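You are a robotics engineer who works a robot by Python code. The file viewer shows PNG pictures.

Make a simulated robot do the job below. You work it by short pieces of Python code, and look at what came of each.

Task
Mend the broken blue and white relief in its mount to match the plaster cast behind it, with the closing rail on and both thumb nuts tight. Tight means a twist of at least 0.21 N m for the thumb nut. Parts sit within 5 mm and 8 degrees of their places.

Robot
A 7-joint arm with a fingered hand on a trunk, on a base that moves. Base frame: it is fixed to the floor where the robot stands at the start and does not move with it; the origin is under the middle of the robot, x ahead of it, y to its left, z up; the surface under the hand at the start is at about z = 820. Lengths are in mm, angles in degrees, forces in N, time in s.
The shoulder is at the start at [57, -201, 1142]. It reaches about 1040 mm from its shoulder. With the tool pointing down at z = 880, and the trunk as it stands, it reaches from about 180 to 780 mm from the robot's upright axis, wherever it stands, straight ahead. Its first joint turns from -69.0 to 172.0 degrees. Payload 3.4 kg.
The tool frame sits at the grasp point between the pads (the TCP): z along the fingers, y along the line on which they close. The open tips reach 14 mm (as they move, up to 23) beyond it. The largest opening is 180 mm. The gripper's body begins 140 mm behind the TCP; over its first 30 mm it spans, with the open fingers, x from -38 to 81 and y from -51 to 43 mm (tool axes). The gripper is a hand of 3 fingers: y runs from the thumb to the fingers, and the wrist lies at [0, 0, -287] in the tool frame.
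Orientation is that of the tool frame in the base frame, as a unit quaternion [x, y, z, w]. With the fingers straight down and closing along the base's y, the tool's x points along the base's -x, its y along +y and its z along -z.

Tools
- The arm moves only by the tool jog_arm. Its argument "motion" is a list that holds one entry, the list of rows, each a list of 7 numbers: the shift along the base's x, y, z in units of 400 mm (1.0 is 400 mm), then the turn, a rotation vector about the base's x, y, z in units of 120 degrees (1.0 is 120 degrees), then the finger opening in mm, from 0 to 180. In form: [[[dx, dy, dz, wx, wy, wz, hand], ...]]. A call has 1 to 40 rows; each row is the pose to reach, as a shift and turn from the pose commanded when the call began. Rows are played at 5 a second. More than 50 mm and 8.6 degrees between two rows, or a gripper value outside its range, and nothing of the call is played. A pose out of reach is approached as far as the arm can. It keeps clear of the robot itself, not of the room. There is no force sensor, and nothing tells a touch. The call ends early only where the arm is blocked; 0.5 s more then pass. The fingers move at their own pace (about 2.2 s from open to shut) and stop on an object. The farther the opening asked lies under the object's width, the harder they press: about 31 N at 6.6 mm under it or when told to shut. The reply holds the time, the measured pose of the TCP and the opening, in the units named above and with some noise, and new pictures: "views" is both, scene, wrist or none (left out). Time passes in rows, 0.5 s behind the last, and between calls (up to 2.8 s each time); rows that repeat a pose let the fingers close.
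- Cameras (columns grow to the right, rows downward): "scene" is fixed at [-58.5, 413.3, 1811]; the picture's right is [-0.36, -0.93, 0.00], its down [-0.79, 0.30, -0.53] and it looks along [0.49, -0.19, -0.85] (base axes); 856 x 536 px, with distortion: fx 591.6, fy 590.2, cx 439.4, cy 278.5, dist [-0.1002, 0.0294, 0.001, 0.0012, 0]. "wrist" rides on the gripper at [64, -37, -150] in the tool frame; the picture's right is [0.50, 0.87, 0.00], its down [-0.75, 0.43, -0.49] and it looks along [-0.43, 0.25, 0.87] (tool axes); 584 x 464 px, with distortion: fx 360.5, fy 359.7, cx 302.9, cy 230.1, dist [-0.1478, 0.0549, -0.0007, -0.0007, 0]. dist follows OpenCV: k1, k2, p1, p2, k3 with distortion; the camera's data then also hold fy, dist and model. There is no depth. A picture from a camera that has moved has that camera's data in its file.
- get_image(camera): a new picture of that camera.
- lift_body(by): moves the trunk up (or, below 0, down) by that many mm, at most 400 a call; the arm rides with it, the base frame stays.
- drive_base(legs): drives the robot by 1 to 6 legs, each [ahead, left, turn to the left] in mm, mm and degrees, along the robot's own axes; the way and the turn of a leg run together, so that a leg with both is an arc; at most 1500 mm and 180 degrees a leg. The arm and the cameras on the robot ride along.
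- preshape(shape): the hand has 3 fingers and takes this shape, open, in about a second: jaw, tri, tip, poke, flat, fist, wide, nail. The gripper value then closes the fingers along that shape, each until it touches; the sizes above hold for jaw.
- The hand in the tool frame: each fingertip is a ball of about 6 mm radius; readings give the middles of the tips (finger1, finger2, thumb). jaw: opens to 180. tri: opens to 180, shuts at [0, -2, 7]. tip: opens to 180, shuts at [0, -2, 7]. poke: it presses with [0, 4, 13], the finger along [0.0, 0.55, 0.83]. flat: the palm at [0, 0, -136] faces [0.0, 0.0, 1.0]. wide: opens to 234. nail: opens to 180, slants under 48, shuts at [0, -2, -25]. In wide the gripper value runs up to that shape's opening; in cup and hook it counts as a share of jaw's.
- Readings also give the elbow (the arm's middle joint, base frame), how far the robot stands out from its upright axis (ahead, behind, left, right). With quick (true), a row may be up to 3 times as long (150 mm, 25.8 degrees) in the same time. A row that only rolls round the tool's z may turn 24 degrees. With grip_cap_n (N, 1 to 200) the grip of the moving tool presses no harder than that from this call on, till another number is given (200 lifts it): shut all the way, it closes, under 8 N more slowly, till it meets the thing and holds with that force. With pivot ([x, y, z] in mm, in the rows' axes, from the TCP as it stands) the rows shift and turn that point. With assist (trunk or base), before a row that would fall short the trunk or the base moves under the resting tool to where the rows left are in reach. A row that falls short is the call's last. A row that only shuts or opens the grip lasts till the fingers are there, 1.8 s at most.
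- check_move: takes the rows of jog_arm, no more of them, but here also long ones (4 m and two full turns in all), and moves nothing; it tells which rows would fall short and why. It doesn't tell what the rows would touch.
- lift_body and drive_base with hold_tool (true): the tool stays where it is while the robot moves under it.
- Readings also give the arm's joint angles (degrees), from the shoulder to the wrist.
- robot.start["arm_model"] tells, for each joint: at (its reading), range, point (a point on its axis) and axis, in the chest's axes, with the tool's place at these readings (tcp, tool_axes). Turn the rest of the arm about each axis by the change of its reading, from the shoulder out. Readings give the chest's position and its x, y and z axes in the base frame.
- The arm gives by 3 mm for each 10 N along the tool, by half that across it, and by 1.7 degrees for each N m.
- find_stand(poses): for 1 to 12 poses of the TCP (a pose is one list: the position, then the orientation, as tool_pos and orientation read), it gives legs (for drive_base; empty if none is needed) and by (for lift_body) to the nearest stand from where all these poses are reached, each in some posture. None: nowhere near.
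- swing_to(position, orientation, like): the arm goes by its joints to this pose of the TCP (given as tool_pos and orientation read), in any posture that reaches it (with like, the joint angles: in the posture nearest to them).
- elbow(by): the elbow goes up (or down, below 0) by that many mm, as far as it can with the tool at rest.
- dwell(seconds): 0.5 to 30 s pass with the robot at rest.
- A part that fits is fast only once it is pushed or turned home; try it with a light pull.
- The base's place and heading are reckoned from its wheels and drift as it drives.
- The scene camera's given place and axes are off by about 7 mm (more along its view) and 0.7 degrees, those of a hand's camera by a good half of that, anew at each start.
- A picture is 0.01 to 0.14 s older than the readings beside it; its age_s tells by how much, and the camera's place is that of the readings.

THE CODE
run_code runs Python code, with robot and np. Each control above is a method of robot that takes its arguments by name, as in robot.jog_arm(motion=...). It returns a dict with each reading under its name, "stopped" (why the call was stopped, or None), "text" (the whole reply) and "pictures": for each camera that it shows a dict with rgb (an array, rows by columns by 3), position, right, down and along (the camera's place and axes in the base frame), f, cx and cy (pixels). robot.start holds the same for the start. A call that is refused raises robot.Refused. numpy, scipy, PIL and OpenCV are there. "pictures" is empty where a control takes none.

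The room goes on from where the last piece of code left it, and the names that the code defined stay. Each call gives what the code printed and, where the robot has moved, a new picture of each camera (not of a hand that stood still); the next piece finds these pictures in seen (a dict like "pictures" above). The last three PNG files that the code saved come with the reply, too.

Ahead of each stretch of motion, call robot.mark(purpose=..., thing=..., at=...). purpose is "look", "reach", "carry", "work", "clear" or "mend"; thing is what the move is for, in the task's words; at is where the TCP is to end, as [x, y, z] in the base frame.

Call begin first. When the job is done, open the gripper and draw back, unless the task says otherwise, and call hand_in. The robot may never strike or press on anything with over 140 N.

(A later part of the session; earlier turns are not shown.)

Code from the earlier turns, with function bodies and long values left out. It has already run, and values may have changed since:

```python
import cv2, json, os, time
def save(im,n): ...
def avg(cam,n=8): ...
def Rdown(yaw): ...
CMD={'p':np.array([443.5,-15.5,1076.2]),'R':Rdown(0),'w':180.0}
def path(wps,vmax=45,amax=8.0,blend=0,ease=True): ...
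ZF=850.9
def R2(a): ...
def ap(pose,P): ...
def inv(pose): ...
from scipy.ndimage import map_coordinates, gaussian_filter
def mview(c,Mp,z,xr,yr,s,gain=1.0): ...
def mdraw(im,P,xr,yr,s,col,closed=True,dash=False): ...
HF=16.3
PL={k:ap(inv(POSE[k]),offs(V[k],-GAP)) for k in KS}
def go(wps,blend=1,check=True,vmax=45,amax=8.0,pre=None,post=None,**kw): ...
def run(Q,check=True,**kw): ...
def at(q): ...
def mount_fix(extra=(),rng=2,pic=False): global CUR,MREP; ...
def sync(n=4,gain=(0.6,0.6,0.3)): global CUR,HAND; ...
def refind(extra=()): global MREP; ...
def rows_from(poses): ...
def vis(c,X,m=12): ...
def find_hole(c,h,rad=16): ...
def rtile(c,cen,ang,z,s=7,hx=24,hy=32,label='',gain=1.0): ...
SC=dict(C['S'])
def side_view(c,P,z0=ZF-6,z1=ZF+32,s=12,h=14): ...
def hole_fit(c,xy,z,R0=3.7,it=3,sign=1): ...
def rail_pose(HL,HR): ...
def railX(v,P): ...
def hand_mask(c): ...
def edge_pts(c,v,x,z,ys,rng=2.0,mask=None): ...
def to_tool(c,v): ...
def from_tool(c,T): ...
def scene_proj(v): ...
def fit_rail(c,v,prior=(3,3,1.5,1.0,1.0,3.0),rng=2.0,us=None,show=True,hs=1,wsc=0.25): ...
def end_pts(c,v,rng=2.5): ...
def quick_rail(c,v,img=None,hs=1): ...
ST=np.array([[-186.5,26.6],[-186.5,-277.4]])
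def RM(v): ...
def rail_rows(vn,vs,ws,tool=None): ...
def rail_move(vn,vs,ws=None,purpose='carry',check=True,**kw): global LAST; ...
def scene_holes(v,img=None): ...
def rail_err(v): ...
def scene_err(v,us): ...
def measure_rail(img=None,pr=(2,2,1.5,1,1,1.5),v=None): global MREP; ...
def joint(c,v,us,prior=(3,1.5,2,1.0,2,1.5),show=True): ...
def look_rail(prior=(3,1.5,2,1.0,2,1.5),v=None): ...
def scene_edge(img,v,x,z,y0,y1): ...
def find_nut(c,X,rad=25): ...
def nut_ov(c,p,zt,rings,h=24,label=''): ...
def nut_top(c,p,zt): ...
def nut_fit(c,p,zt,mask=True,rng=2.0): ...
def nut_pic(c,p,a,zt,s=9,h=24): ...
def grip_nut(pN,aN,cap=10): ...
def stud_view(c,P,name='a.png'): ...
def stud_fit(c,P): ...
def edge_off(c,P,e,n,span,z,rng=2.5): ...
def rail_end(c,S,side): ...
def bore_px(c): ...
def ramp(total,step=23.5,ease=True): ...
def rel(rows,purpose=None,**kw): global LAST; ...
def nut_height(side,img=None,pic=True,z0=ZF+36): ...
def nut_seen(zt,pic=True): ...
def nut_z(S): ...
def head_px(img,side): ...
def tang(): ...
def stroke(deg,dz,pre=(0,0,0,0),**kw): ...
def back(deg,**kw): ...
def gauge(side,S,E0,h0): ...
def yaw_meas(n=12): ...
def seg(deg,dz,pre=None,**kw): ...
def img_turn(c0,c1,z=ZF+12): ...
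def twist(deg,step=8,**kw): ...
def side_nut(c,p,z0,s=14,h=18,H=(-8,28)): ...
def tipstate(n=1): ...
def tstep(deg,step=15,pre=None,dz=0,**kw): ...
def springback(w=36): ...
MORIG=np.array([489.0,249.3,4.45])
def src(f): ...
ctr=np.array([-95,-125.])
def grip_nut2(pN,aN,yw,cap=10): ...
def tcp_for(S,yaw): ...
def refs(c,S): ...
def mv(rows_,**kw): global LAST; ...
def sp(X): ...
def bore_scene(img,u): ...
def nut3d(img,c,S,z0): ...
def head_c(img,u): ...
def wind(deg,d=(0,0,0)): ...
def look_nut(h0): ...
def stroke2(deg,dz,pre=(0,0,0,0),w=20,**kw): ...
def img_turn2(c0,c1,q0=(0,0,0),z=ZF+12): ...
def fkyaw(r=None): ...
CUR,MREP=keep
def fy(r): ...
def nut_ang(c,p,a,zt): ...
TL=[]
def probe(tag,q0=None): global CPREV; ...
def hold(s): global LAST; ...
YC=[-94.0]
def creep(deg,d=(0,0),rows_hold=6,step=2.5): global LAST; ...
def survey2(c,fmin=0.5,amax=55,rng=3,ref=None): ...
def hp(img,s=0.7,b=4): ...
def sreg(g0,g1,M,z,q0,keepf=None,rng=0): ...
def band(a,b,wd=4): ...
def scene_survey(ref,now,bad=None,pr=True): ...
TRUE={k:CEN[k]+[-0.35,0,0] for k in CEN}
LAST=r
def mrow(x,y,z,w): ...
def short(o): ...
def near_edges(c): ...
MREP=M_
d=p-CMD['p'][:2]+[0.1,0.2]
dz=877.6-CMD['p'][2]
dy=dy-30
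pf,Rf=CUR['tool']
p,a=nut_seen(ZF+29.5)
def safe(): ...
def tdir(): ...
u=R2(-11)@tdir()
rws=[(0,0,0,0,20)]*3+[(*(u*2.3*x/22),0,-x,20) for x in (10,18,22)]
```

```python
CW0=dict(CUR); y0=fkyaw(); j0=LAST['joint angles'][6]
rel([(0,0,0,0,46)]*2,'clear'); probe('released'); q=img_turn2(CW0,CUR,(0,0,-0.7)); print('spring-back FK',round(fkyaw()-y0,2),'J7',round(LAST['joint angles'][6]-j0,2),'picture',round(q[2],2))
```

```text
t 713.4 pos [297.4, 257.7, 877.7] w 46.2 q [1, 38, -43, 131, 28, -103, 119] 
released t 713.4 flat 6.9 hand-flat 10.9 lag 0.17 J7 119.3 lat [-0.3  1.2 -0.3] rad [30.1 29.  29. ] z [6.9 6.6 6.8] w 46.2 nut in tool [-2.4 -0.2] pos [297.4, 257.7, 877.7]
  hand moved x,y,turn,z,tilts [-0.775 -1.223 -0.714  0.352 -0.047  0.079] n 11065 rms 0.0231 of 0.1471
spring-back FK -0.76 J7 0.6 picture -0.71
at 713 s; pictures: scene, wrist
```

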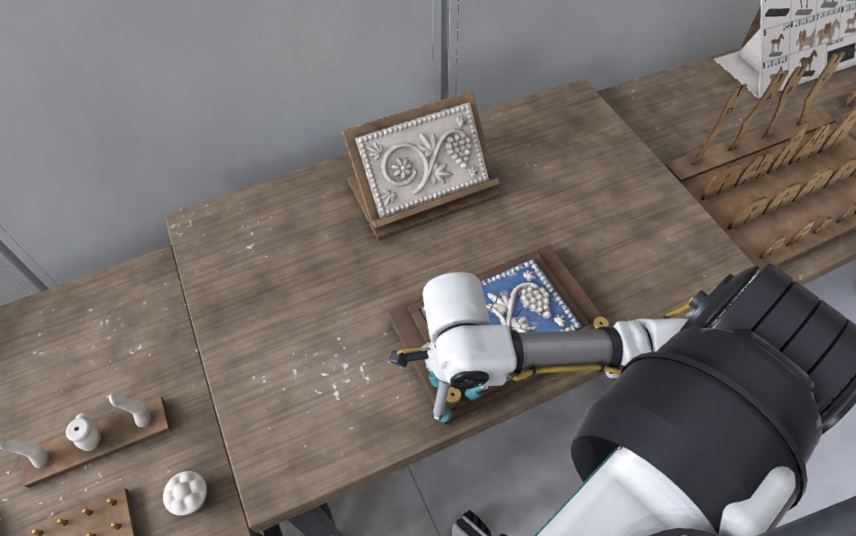

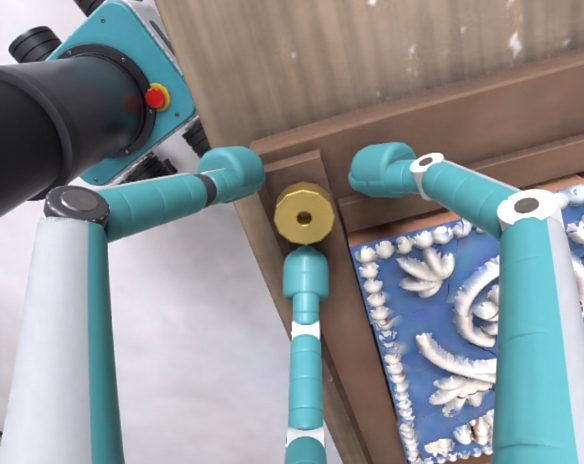

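```python
CMD['p']=np.array(LAST['tool_pos'],float); CMD['yaw']=fkyaw(); CMD['R']=Rdown(CMD['yaw']); CMD['w']=46; p0=CMD['p'].copy(); y0=CMD['yaw']
ps=np.array([405,115,1030.]); yw=-25
wps=[(p0+[0,0,50],y0+2,48),(np.r_[370,215,985],y0+55,125),(ps,yw,176)]
Q=path(wps,blend=0.8); t=robot.check_move(motion=[rows_from([(q[:3],Rdown(q[3]),q[4]) for q in Q])])['text']; print(len(Q),t)
if t.startswith('every'):
    robot.mark(purpose='clear',thing='thumb nut',at=at(ps)); run(Q,check=False)
    c=sync(20); im=refind(); save(im,'b.png')
    scN=avg('scene',24)[0]['rgb']; save(cv2.resize(scN[130:460,320:700],None,fx=3.2,fy=3.2,interpolation=cv2.INTER_CUBIC),'a.png')
```

```text
16 every row is in reach
fingertips at the last pose, as now bent (base frame): [[387.0, 140.0, 1023.0], [433.0, 118.0, 1023.0], [392.0, 90.0, 1023.0]]
t 717.2 pos [404.1, 115.5, 1029.2] w 176.4 q [18, 78, -36, 138, 69, -87, 11] 
  sync [ 404.3  115.3 1029.7] -25.2 err [-1.2  0.6 -1. ] -0.3 tilt [0.22 0.3 ]
  coarse [0.048 2.    0.    0.   ] 9272
  mount [485.   247.73   5.22] shift at hand [-0.47  0.15  0.03] tilt,dz [ 0.04  0.01 -0.6 ] n 326
at 717 s; pictures: scene, wrist, b.png, a.png
```

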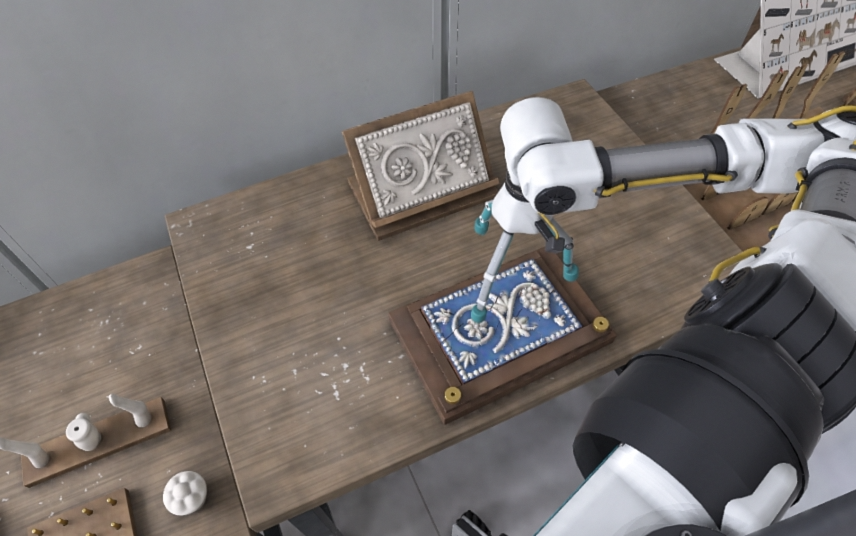

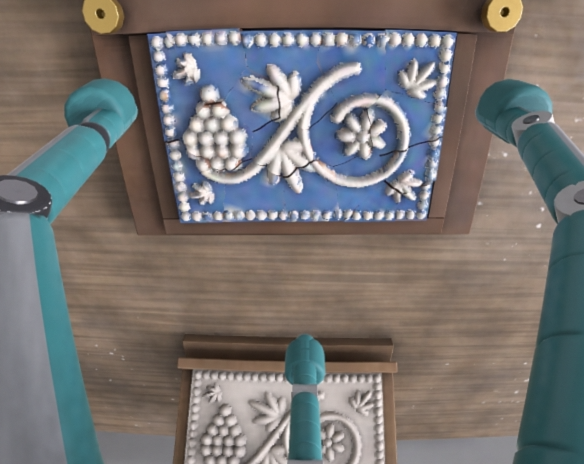

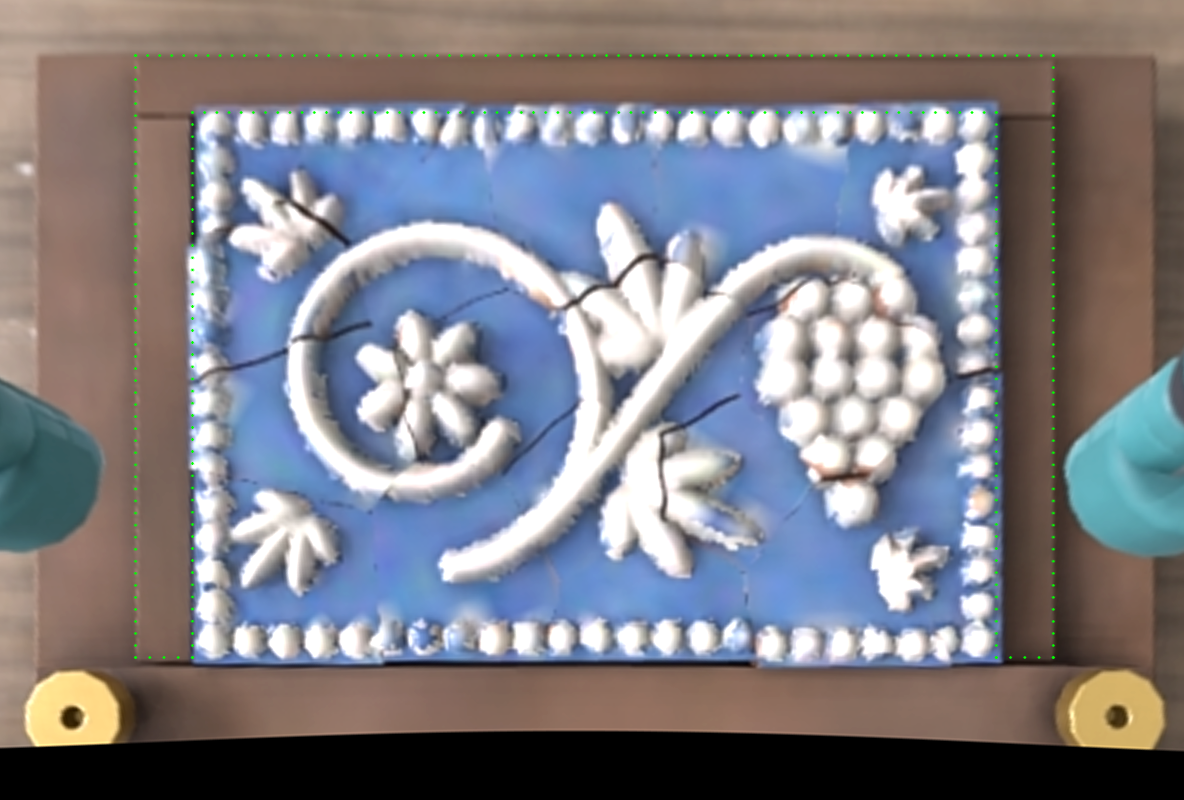

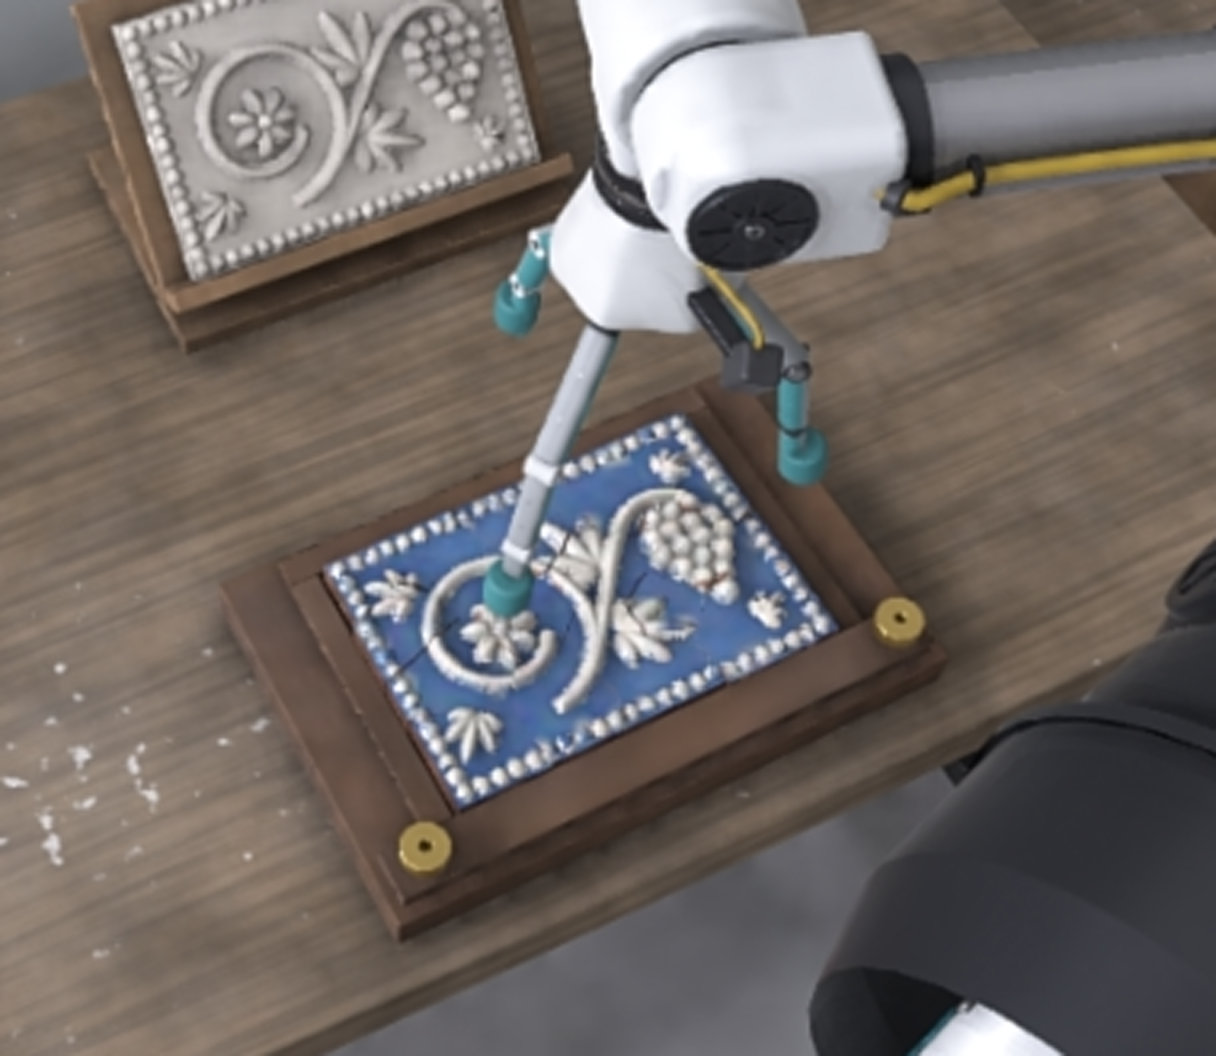

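```python
o9=scene_survey(SC['rgb'],scN,bad=[[(468,322),(492,230),(512,230),(488,324)],[(530,200),(582,200),(582,284),(558,284),(535,250)]])
NOW=dict(o9); o10=survey2(CUR,0.55,45,rng=1)
print(near_edges(CUR))
save(np.vstack([np.hstack([robot.start['pictures']['scene']['rgb'],scN])]),'a.png')
im=mview(CUR,MREP,ZF+HF,(-185,15),(-266,15),4.5,1.05)
for j in TRUE: mdraw(im,ap(TRUE[j],PL[j]),(-185,15),(-266,15),4.5,(255,0,0))
save(im,'b.png')
```

```text
mount moved [-4.54 -0.2   0.73] fit 0.44
A moved [-2.2 -3.2  0.3] off its place [-1.3 -2.5  0.4] = 2.8 fit 0.14 seen 1.0
I moved [-1.2  2.7  0.8] off its place [-0.4  1.2  0.5] = 1.2 fit 0.22 seen 1.0
F moved [-2.  1.  1.] off its place [-0.8  1.8  1.8] = 2.0 fit 0.16 seen 0.8
P moved [-2.4  1.  -0.3] off its place [-1.7 -0.2  0.3] = 1.7 fit 0.21 seen 1.0
G moved [-2.8  0.9  0.3] off its place [-2.4  0.9 -0.3] = 2.5 fit 0.35 seen 1.0
M moved [-1.9 -3.2  0.4] off its place [-0.8 -2.   0.7] = 2.1 fit 0.19 seen 1.0
N moved [-2.   1.  -0.5] off its place [-0.9  2.   1.4] = 2.2 fit 0.15 seen 0.22
J moved [-2.3 -1.6  1.7] off its place [-1.8 -1.6  0.2] = 2.4 fit 0.17 seen 1.0
H moved [-2.6 -1.2  1.7] off its place [-2.7 -0.1  1.4] = 2.7 fit 0.17 seen 0.74
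L moved [-2.9 -1.5  0.2] off its place [-2.4 -0.5  1.2] = 2.5 fit 0.17 seen 1.0
E moved [-3.2 -2.1 -1.5] off its place [-2.7 -1.2 -2.2] = 3.0 fit 0.21 seen 0.55
Q moved [-2.3 -1.4  1.6] off its place [-2.8 -1.1  1. ] = 3.0 fit 0.17 seen 1.0
R moved [-1.9 -1.1  0.1] off its place [-2.4 -0.6 -0.1] = 2.5 fit 0.13 seen 1.0
B moved [-2.9 -1.7 -0. ] off its place [-4.6 -1.2  0.1] = 4.7 fit 0.28 seen 1.0
C moved [-3.1 -1.  -0. ] off its place [-4.4 -0.8  0.4] = 4.4 fit 0.17 seen 1.0
D moved [-2.6 -2.   1.2] off its place [-2.5 -1.6 -0.6] = 3.0 fit 0.18 seen 1.0
O moved [-1.2 -0.9 -0. ] off its place [-2.5 -1.1  0. ] = 2.7 fit 0.2 seen 1.0
K moved [-2.  -0.7 -0.5] off its place [-2.1 -0.8 -0.3] = 2.2 fit 0.18 seen 1.0
    A vis 1.0 30 rms 0.187 vs centred [-1.1 -2.1  0.5]
    I vis 1.0 28 rms 0.183 vs centred [-0.2  1.   0.6]
    F vis 1.0 25 rms 0.244 vs centred [-1.   1.3  0.7]
    P vis 1.0 20 rms 0.186 vs centred [-2.6 -0.2 -0.1]
    G vis 1.0 19 rms 0.224 vs centred [  8.7  -0.8 -12. ]
    M vis 1.0 28 rms 0.294 vs centred [-0.7 -2.3  1.6]
    N vis 1.0 24 rms 0.244 vs centred [-0.8  1.   1.6]
    J vis 1.0 17 rms 0.256 vs centred [-1.7 -2.9  0.2]
    H vis 1.0 23 rms 0.387 vs centred [-3.1  0.1  1.9]
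    L vis 1.0 25 rms 0.282 vs centred [-2.  -0.8  2.1]
    E vis 1.0 16 rms 0.291 vs centred [-2.1 -0.9 -0.2]
    Q vis 1.0 20 rms 0.282 vs centred [-2.4 -1.  -0.2]
    R vis 1.0 9 rms 0.285 vs centred [-2.  -1.7  0.4]
    B vis 1.0 11 rms 0.346 vs centred [-3.2 -1.   3. ]
    C vis 1.0 14 rms 0.263 vs centred [-4.5 -0.6  0.2]
    D vis 1.0 18 rms 0.257 vs centred [-3.3 -1.5 -0.5]
    O vis 1.0 9 rms 0.28 vs centred [-3.3 -0.8  0.2]
    K vis 1.0 4 rms 0.303 vs centred [-3.1 -1.4  0.1]
{'D': -172.3, 'O': -171.6, 'K': -171.3, 'C': -172.9, 'P': -172.0}
at 717 s; pictures: a.png, b.png
```

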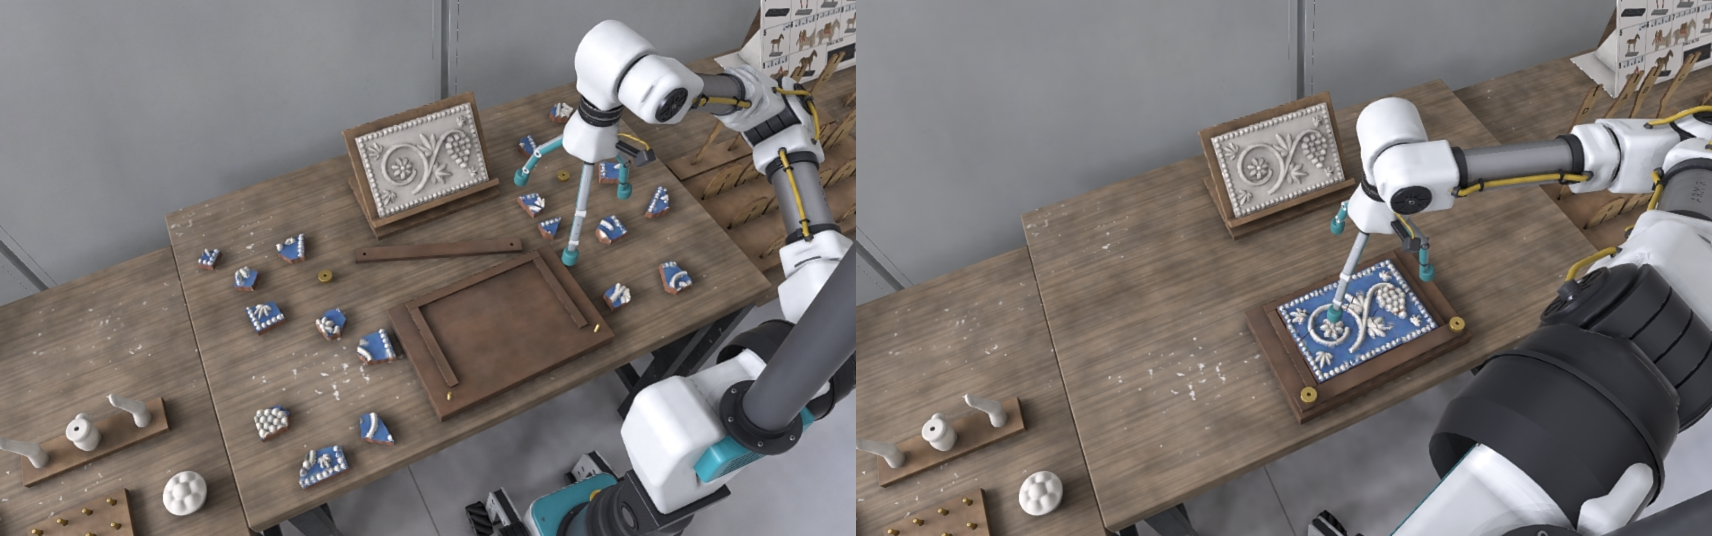

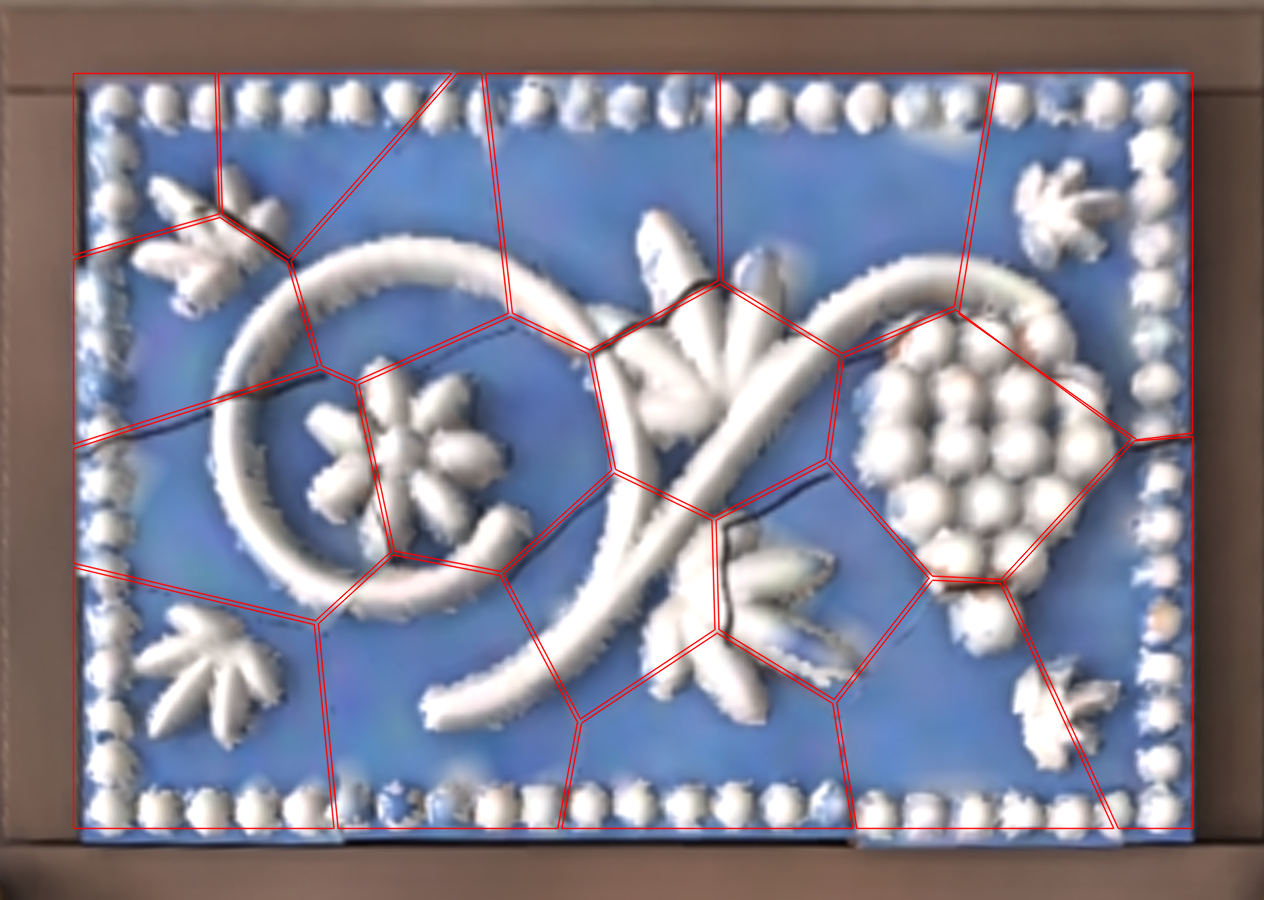

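```python
y2=MREP[2]-90; w3=27; h3=ap(MREP,[-192.5,-200]); z2=ZF+25.2
wps=[(np.r_[h3+[14,12],935],y2+8,50),(np.r_[h3,z2+13],y2,w3)]
robot.mark(purpose='mend',thing='relief',at=at(np.r_[h3,z2]))
go(wps,blend=0.8,vmax=22,post=[np.r_[h3,z2+13,y2,w3]]*2)
sync(14); mount_fix(); pf,Rf=CUR['tool']; T=pf+np.array(LAST['fingertips'])@Rf.T; print(np.c_[ap(inv(MREP),T[:,:2]),T[:,2]-ZF].round(1),LAST['width'])
print(near_edges(CUR)); CN0=dict(CUR); save(mview(CUR,MREP,ZF+HF,(-215,-60),(-300,-90),5,1.1),'a.png')
```

```text
t 720.0 pos [312.7, 31.1, 889.5] w 26.4 q [-5, 90, -52, 135, 43, -55, 77] 
  sync [312.1  31.  889.2] -84.85 err [ 0.9 -0.1  0.2] -0.1 tilt [-0.24 -0.26]
  mount [483.06 247.14   5.22] shift at hand [-1.94 -0.58 -0.  ] tilt,dz [ 0.04  0.07 -0.21] n 112
[[-180.4 -183.9   31.3]
 [-181.  -216.1   31.9]
 [-207.5 -199.5   31.6]] 26.4
{'O': -169.1, 'K': -169.1, 'C': -171.2}
at 720 s; pictures: scene, wrist, a.png
```

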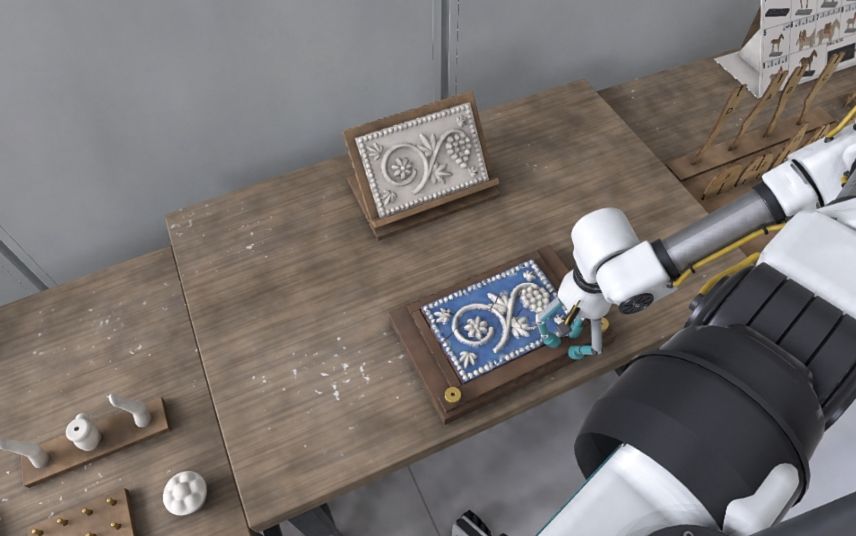

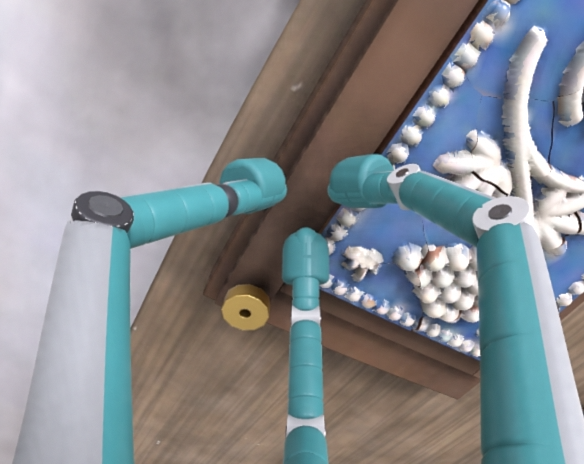

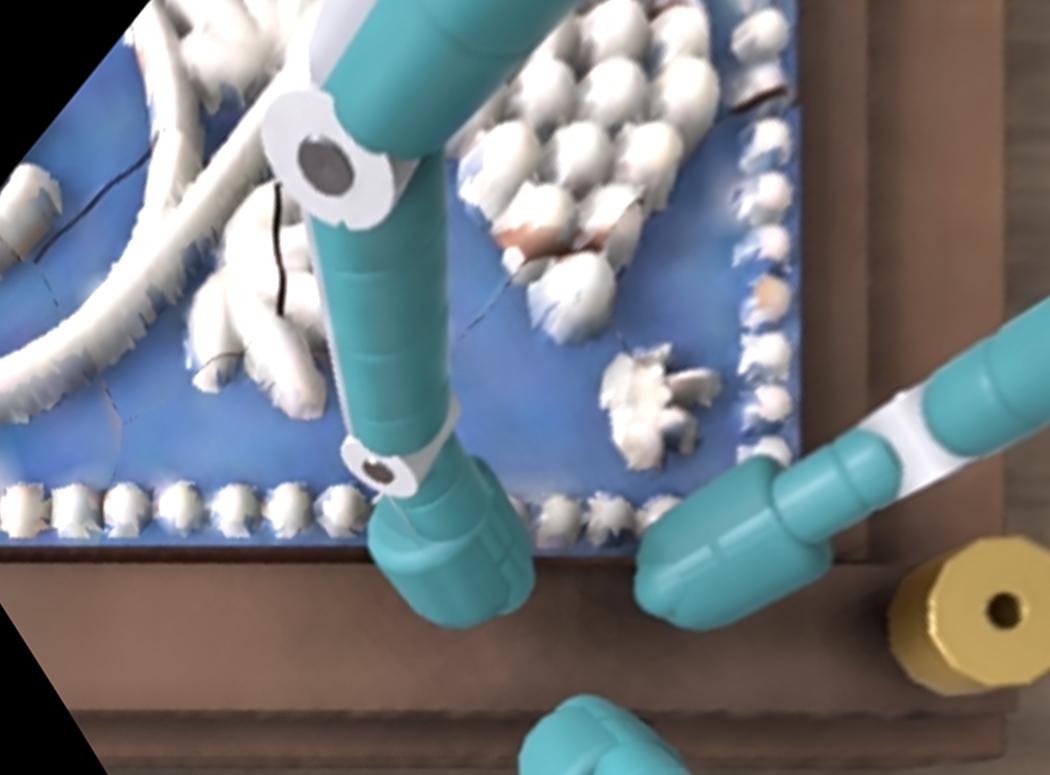

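```python
ex,ey=R2(MREP[2]).T
robot.mark(purpose='mend',thing='relief',at=at(CMD['p']+np.r_[ex*9,-13]))
mv([mrow(0,0,-6,w3),mrow(0,0,-11,w3),mrow(1.2,0,-13,w3),mrow(3.4,0,-13,w3),mrow(5.4,0.1,-13,w3),mrow(7.2,0.2,-13,w3),mrow(8.6,0.3,-13,w3)]+[mrow(9.6,0.4,-13,w3)]*3)
pcm=CMD['p'].copy(); sync(14); CMD['p']=pcm; mount_fix(); pf,Rf=CUR['tool']; T=pf+np.array(LAST['fingertips'])@Rf.T; print(np.c_[ap(inv(MREP),T[:,:2]),T[:,2]-ZF].round(1),tipstate())
print(near_edges(CUR)); save(mview(CUR,MREP,ZF+HF,(-215,-60),(-300,-90),5,1.1),'a.png')
```

```text
t 722.6 pos [319.3, 33.3, 877.0] w 25.3 q [-4, 87, -51, 133, 43, -56, 75] 
  sync [318.   32.8 876.3] -84.81 err [-3.6  1.   0.4] 0.1 tilt [-0.35 -0.29]
  mount [484.12 248.06   5.18] shift at hand [ 0.91  1.04 -0.04] tilt,dz [ 0.   -0.03  0.18] n 117
[[-177.4 -182.2   18.6]
 [-176.8 -216.6   18.5]
 [-205.4 -199.3   17.4]] (array([18.6, 18.9, 20.5]), array([-2.1,  1.6,  0.1]), array([6.7, 6.9, 8.1]))
{'O': -171.3, 'K': -171.3, 'C': -170.7}
at 723 s; pictures: scene, wrist, a.png
```

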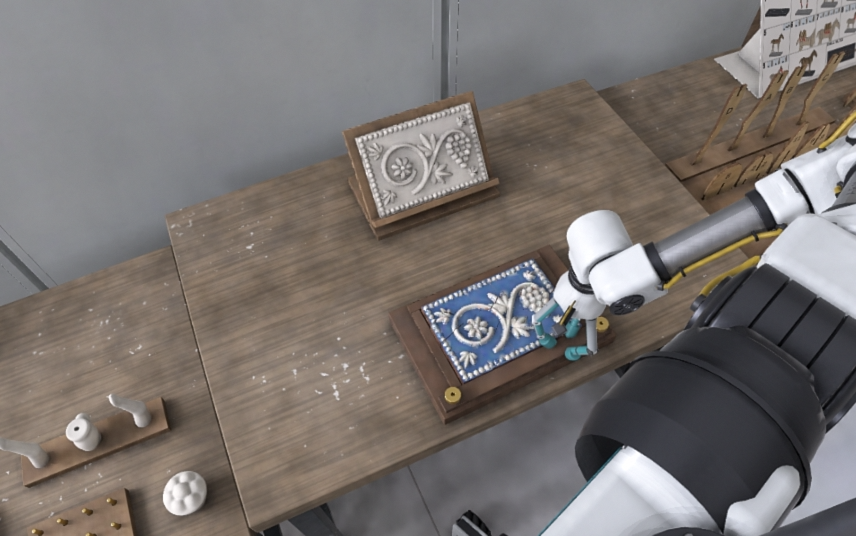

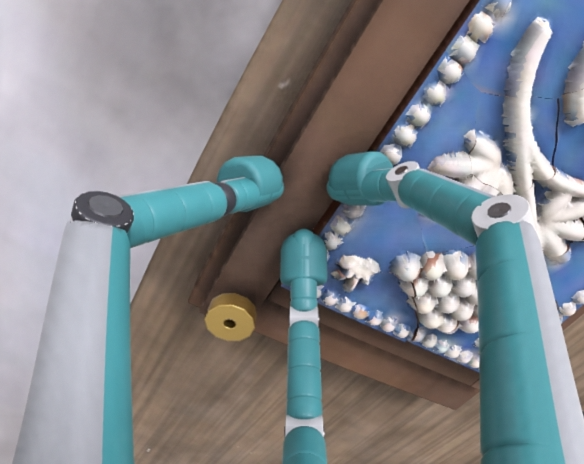

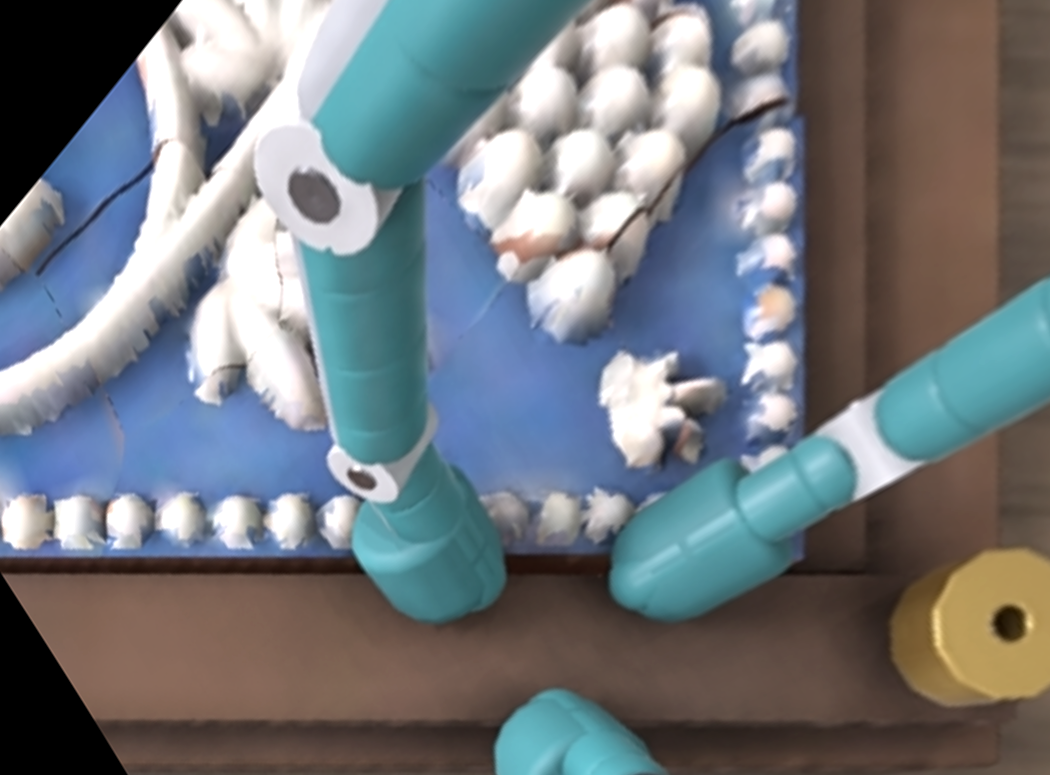

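```python
ps=np.array([400,60,1030.]); robot.mark(purpose='clear',thing='relief',at=at(ps))
p0=CMD['p'].copy(); y0=CMD['yaw']; b=np.r_[-ex*8,0]
pre=[np.r_[p0+b*0.7,y0,w3],np.r_[p0+b+[0,0,5],y0,w3],np.r_[p0+b+[0,0,22],y0,w3]]
keep=dict(CMD); CMD['p']=pre[-1][:3].copy(); Q=pre+path([(p0+b+[8,0,62],y0+8,60),(ps,-35,176)],vmax=25,blend=0.7); CMD.update(keep)
run(Q)
c=sync(20); im=refind(); save(im,'b.png')
scN=avg('scene',24)[0]['rgb']; save(cv2.resize(scN[130:460,320:700],None,fx=3.2,fy=3.2,interpolation=cv2.INTER_CUBIC),'a.png')
```

```text
t 725.7 pos [400.5, 62.2, 1030.6] w 134.2 q [4, 92, -29, 138, 72, -72, 16] 
  sync [ 400.    60.8 1030. ] -34.93 err [-0.   1.3 -0.1] 0.1 tilt [0.18 0.04]
  coarse [ 0.054  0.    -2.     0.   ] 9272
  mount [484.49 246.66   4.97] shift at hand [-0.27  0.02  0.  ] tilt,dz [-0.    0.07 -0.07] n 322
at 726 s; pictures: scene, wrist, b.png, a.png
```

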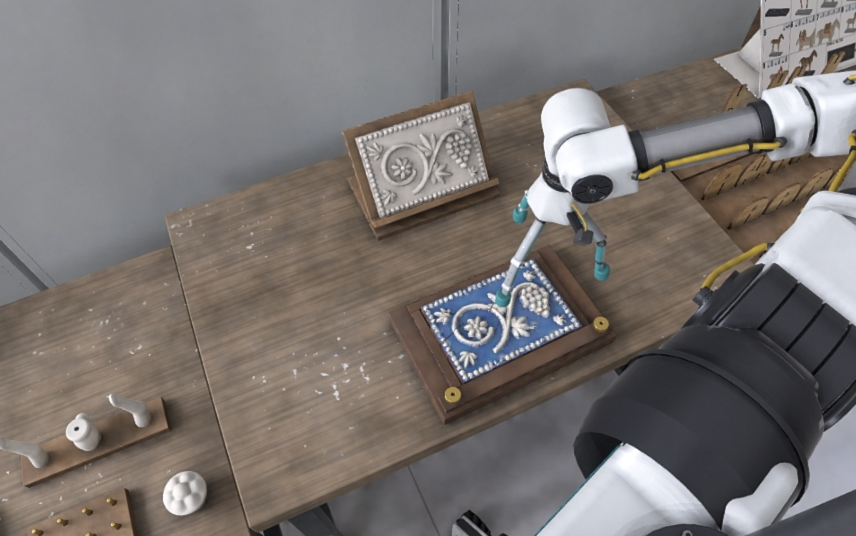

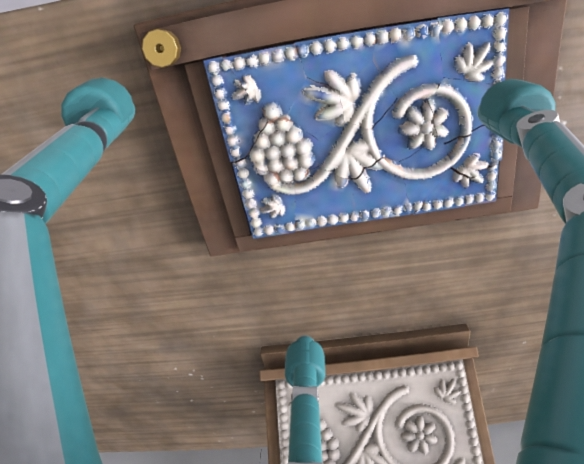

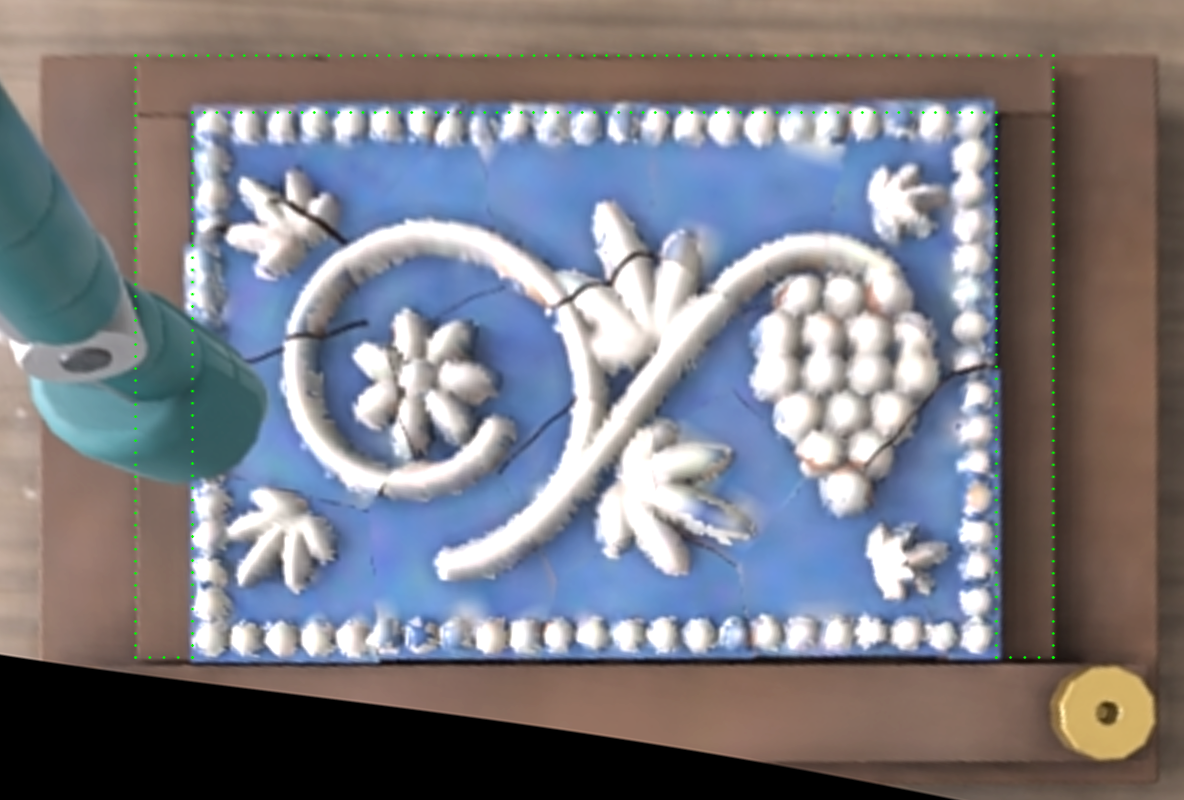

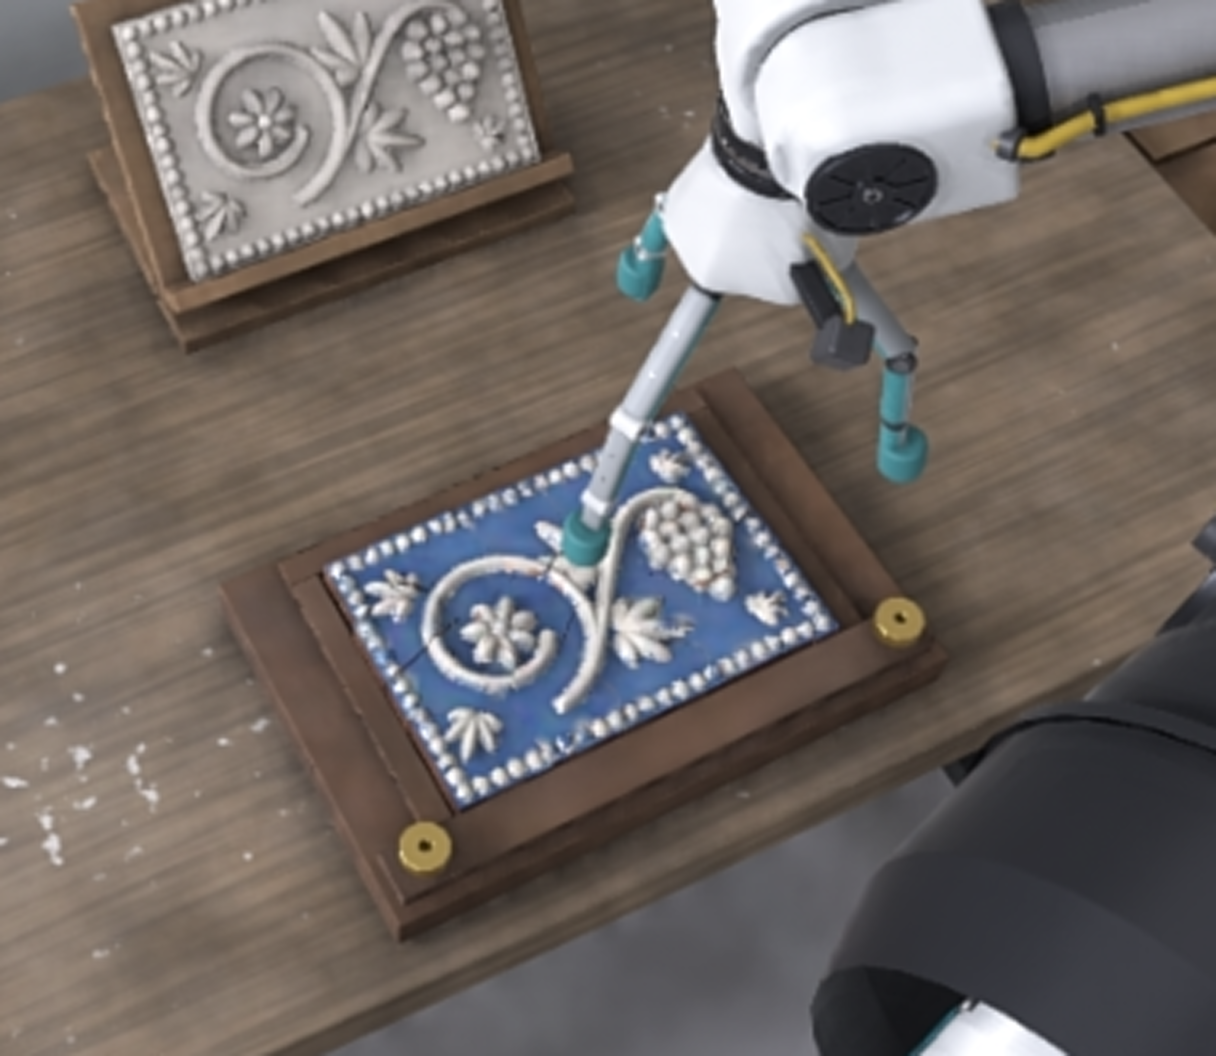

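```python
o11=scene_survey(SC['rgb'],scN,bad=[[(492,308),(520,235),(540,235),(512,310)],[(560,200),(615,200),(615,284),(590,284)]],pr=False); short(o11)
NOW=dict(o11); o12=survey2(CUR,0.55,45,rng=1); print(near_edges(CUR))
P=ap(MREP,ST[1]); p_,a_=nut_fit(CUR,hole_fit(CUR,nut_top(CUR,P,ZF+29.5),ZF+29.5,3.2),ZF+29.5); print('right nut flat in mount',round((a_-MREP[2])%30,1))
print('mount centre off',(ap(MREP,ctr)-ap(MORIG,ctr)).round(1),round(MREP[2]-MORIG[2],2))
s0=robot.start['pictures']['scene']['rgb'].astype(float); d_=np.abs(gaussian_filter(s0/s0.mean()-scN/scN.mean(),(1,1,0))).sum(2); save(np.clip(d_*400,0,255),'a.png')
```

```text
mount moved [-4.53 -0.26  0.72] fit 0.49
{'A': [-1.2, -2.4], 'I': [-0.1, 1.1], 'F': [-0.8, 2.4], 'P': [-1.0, -0.7], 'G': [-1.5, 1.2], 'M': [-0.8, -1.9], 'N': [-0.8, 2.1], 'J': [-1.6, -1.5], 'H': [-2.8, 0.3], 'L': [-2.5, -0.5], 'E': [-2.3, -0.7], 'Q': [-2.8, -1.0], 'R': [-2.4, -0.5], 'B': [-2.9, 0.2], 'C': [-1.6, -0.4], 'D': [-2.5, -1.7], 'O': [-2.5, -1.0], 'K': [-2.0, -0.8]} worst (3.0, 'D') turn 2.27
    A vis 1.0 34 rms 0.198 vs centred [-0.9 -2.5  0.3]
    I vis 1.0 25 rms 0.191 vs centred [0.3 1.  0.5]
    F vis 1.0 25 rms 0.246 vs centred [-0.7  1.5  0.4]
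    P vis 1.0 15 rms 0.198 vs centred [-1.4 -0.7  0.3]
    G vis 1.0 17 rms 0.224 vs centred [  9.5  -0.3 -11.6]
    M vis 1.0 32 rms 0.293 vs centred [-0.6 -2.   1.6]
    N vis 1.0 26 rms 0.248 vs centred [-0.6  1.2  1.8]
    J vis 1.0 18 rms 0.248 vs centred [-1.3 -2.4  0.6]
    H vis 1.0 27 rms 0.387 vs centred [-2.9  0.2  1.7]
    L vis 0.84 30 rms 0.268 vs centred [-1.7 -0.9  3.8]
    E vis 1.0 20 rms 0.293 vs centred [-1.7 -0.2  0.6]
    Q vis 0.72 25 rms 0.299 vs centred [-2.6 -1.4  1.1]
    R vis 1.0 13 rms 0.285 vs centred [-1.5 -1.5  0.4]
    B vis 1.0 10 rms 0.345 vs centred [-1.3  0.5  4.5]
    C vis 1.0 7 rms 0.277 vs centred [-2.  -0.2  0.8]
    D vis 0.98 24 rms 0.252 vs centred [-2.9 -2.  -0.7]
    O vis 1.0 16 rms 0.278 vs centred [-2.8 -0.7  0.6]
    K vis 1.0 6 rms 0.304 vs centred [-2.7 -1.5  0.1]
{'D': -171.9, 'O': -171.1, 'K': -170.9, 'C': -170.2, 'P': -171.1}
right nut flat in mount 4.6
mount centre off [-3.3 -3.4] 0.52
at 726 s; pictures: a.png
```

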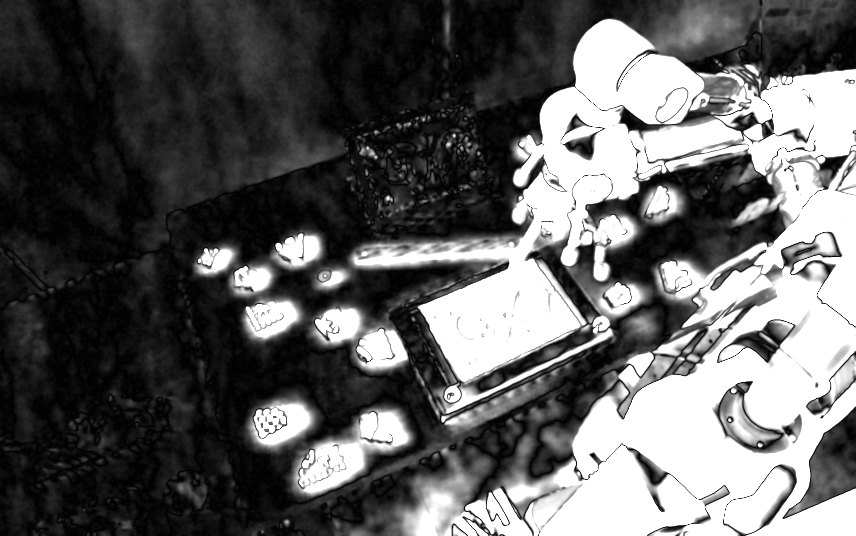

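Request:
hand_in()

```text
Handed in.
```

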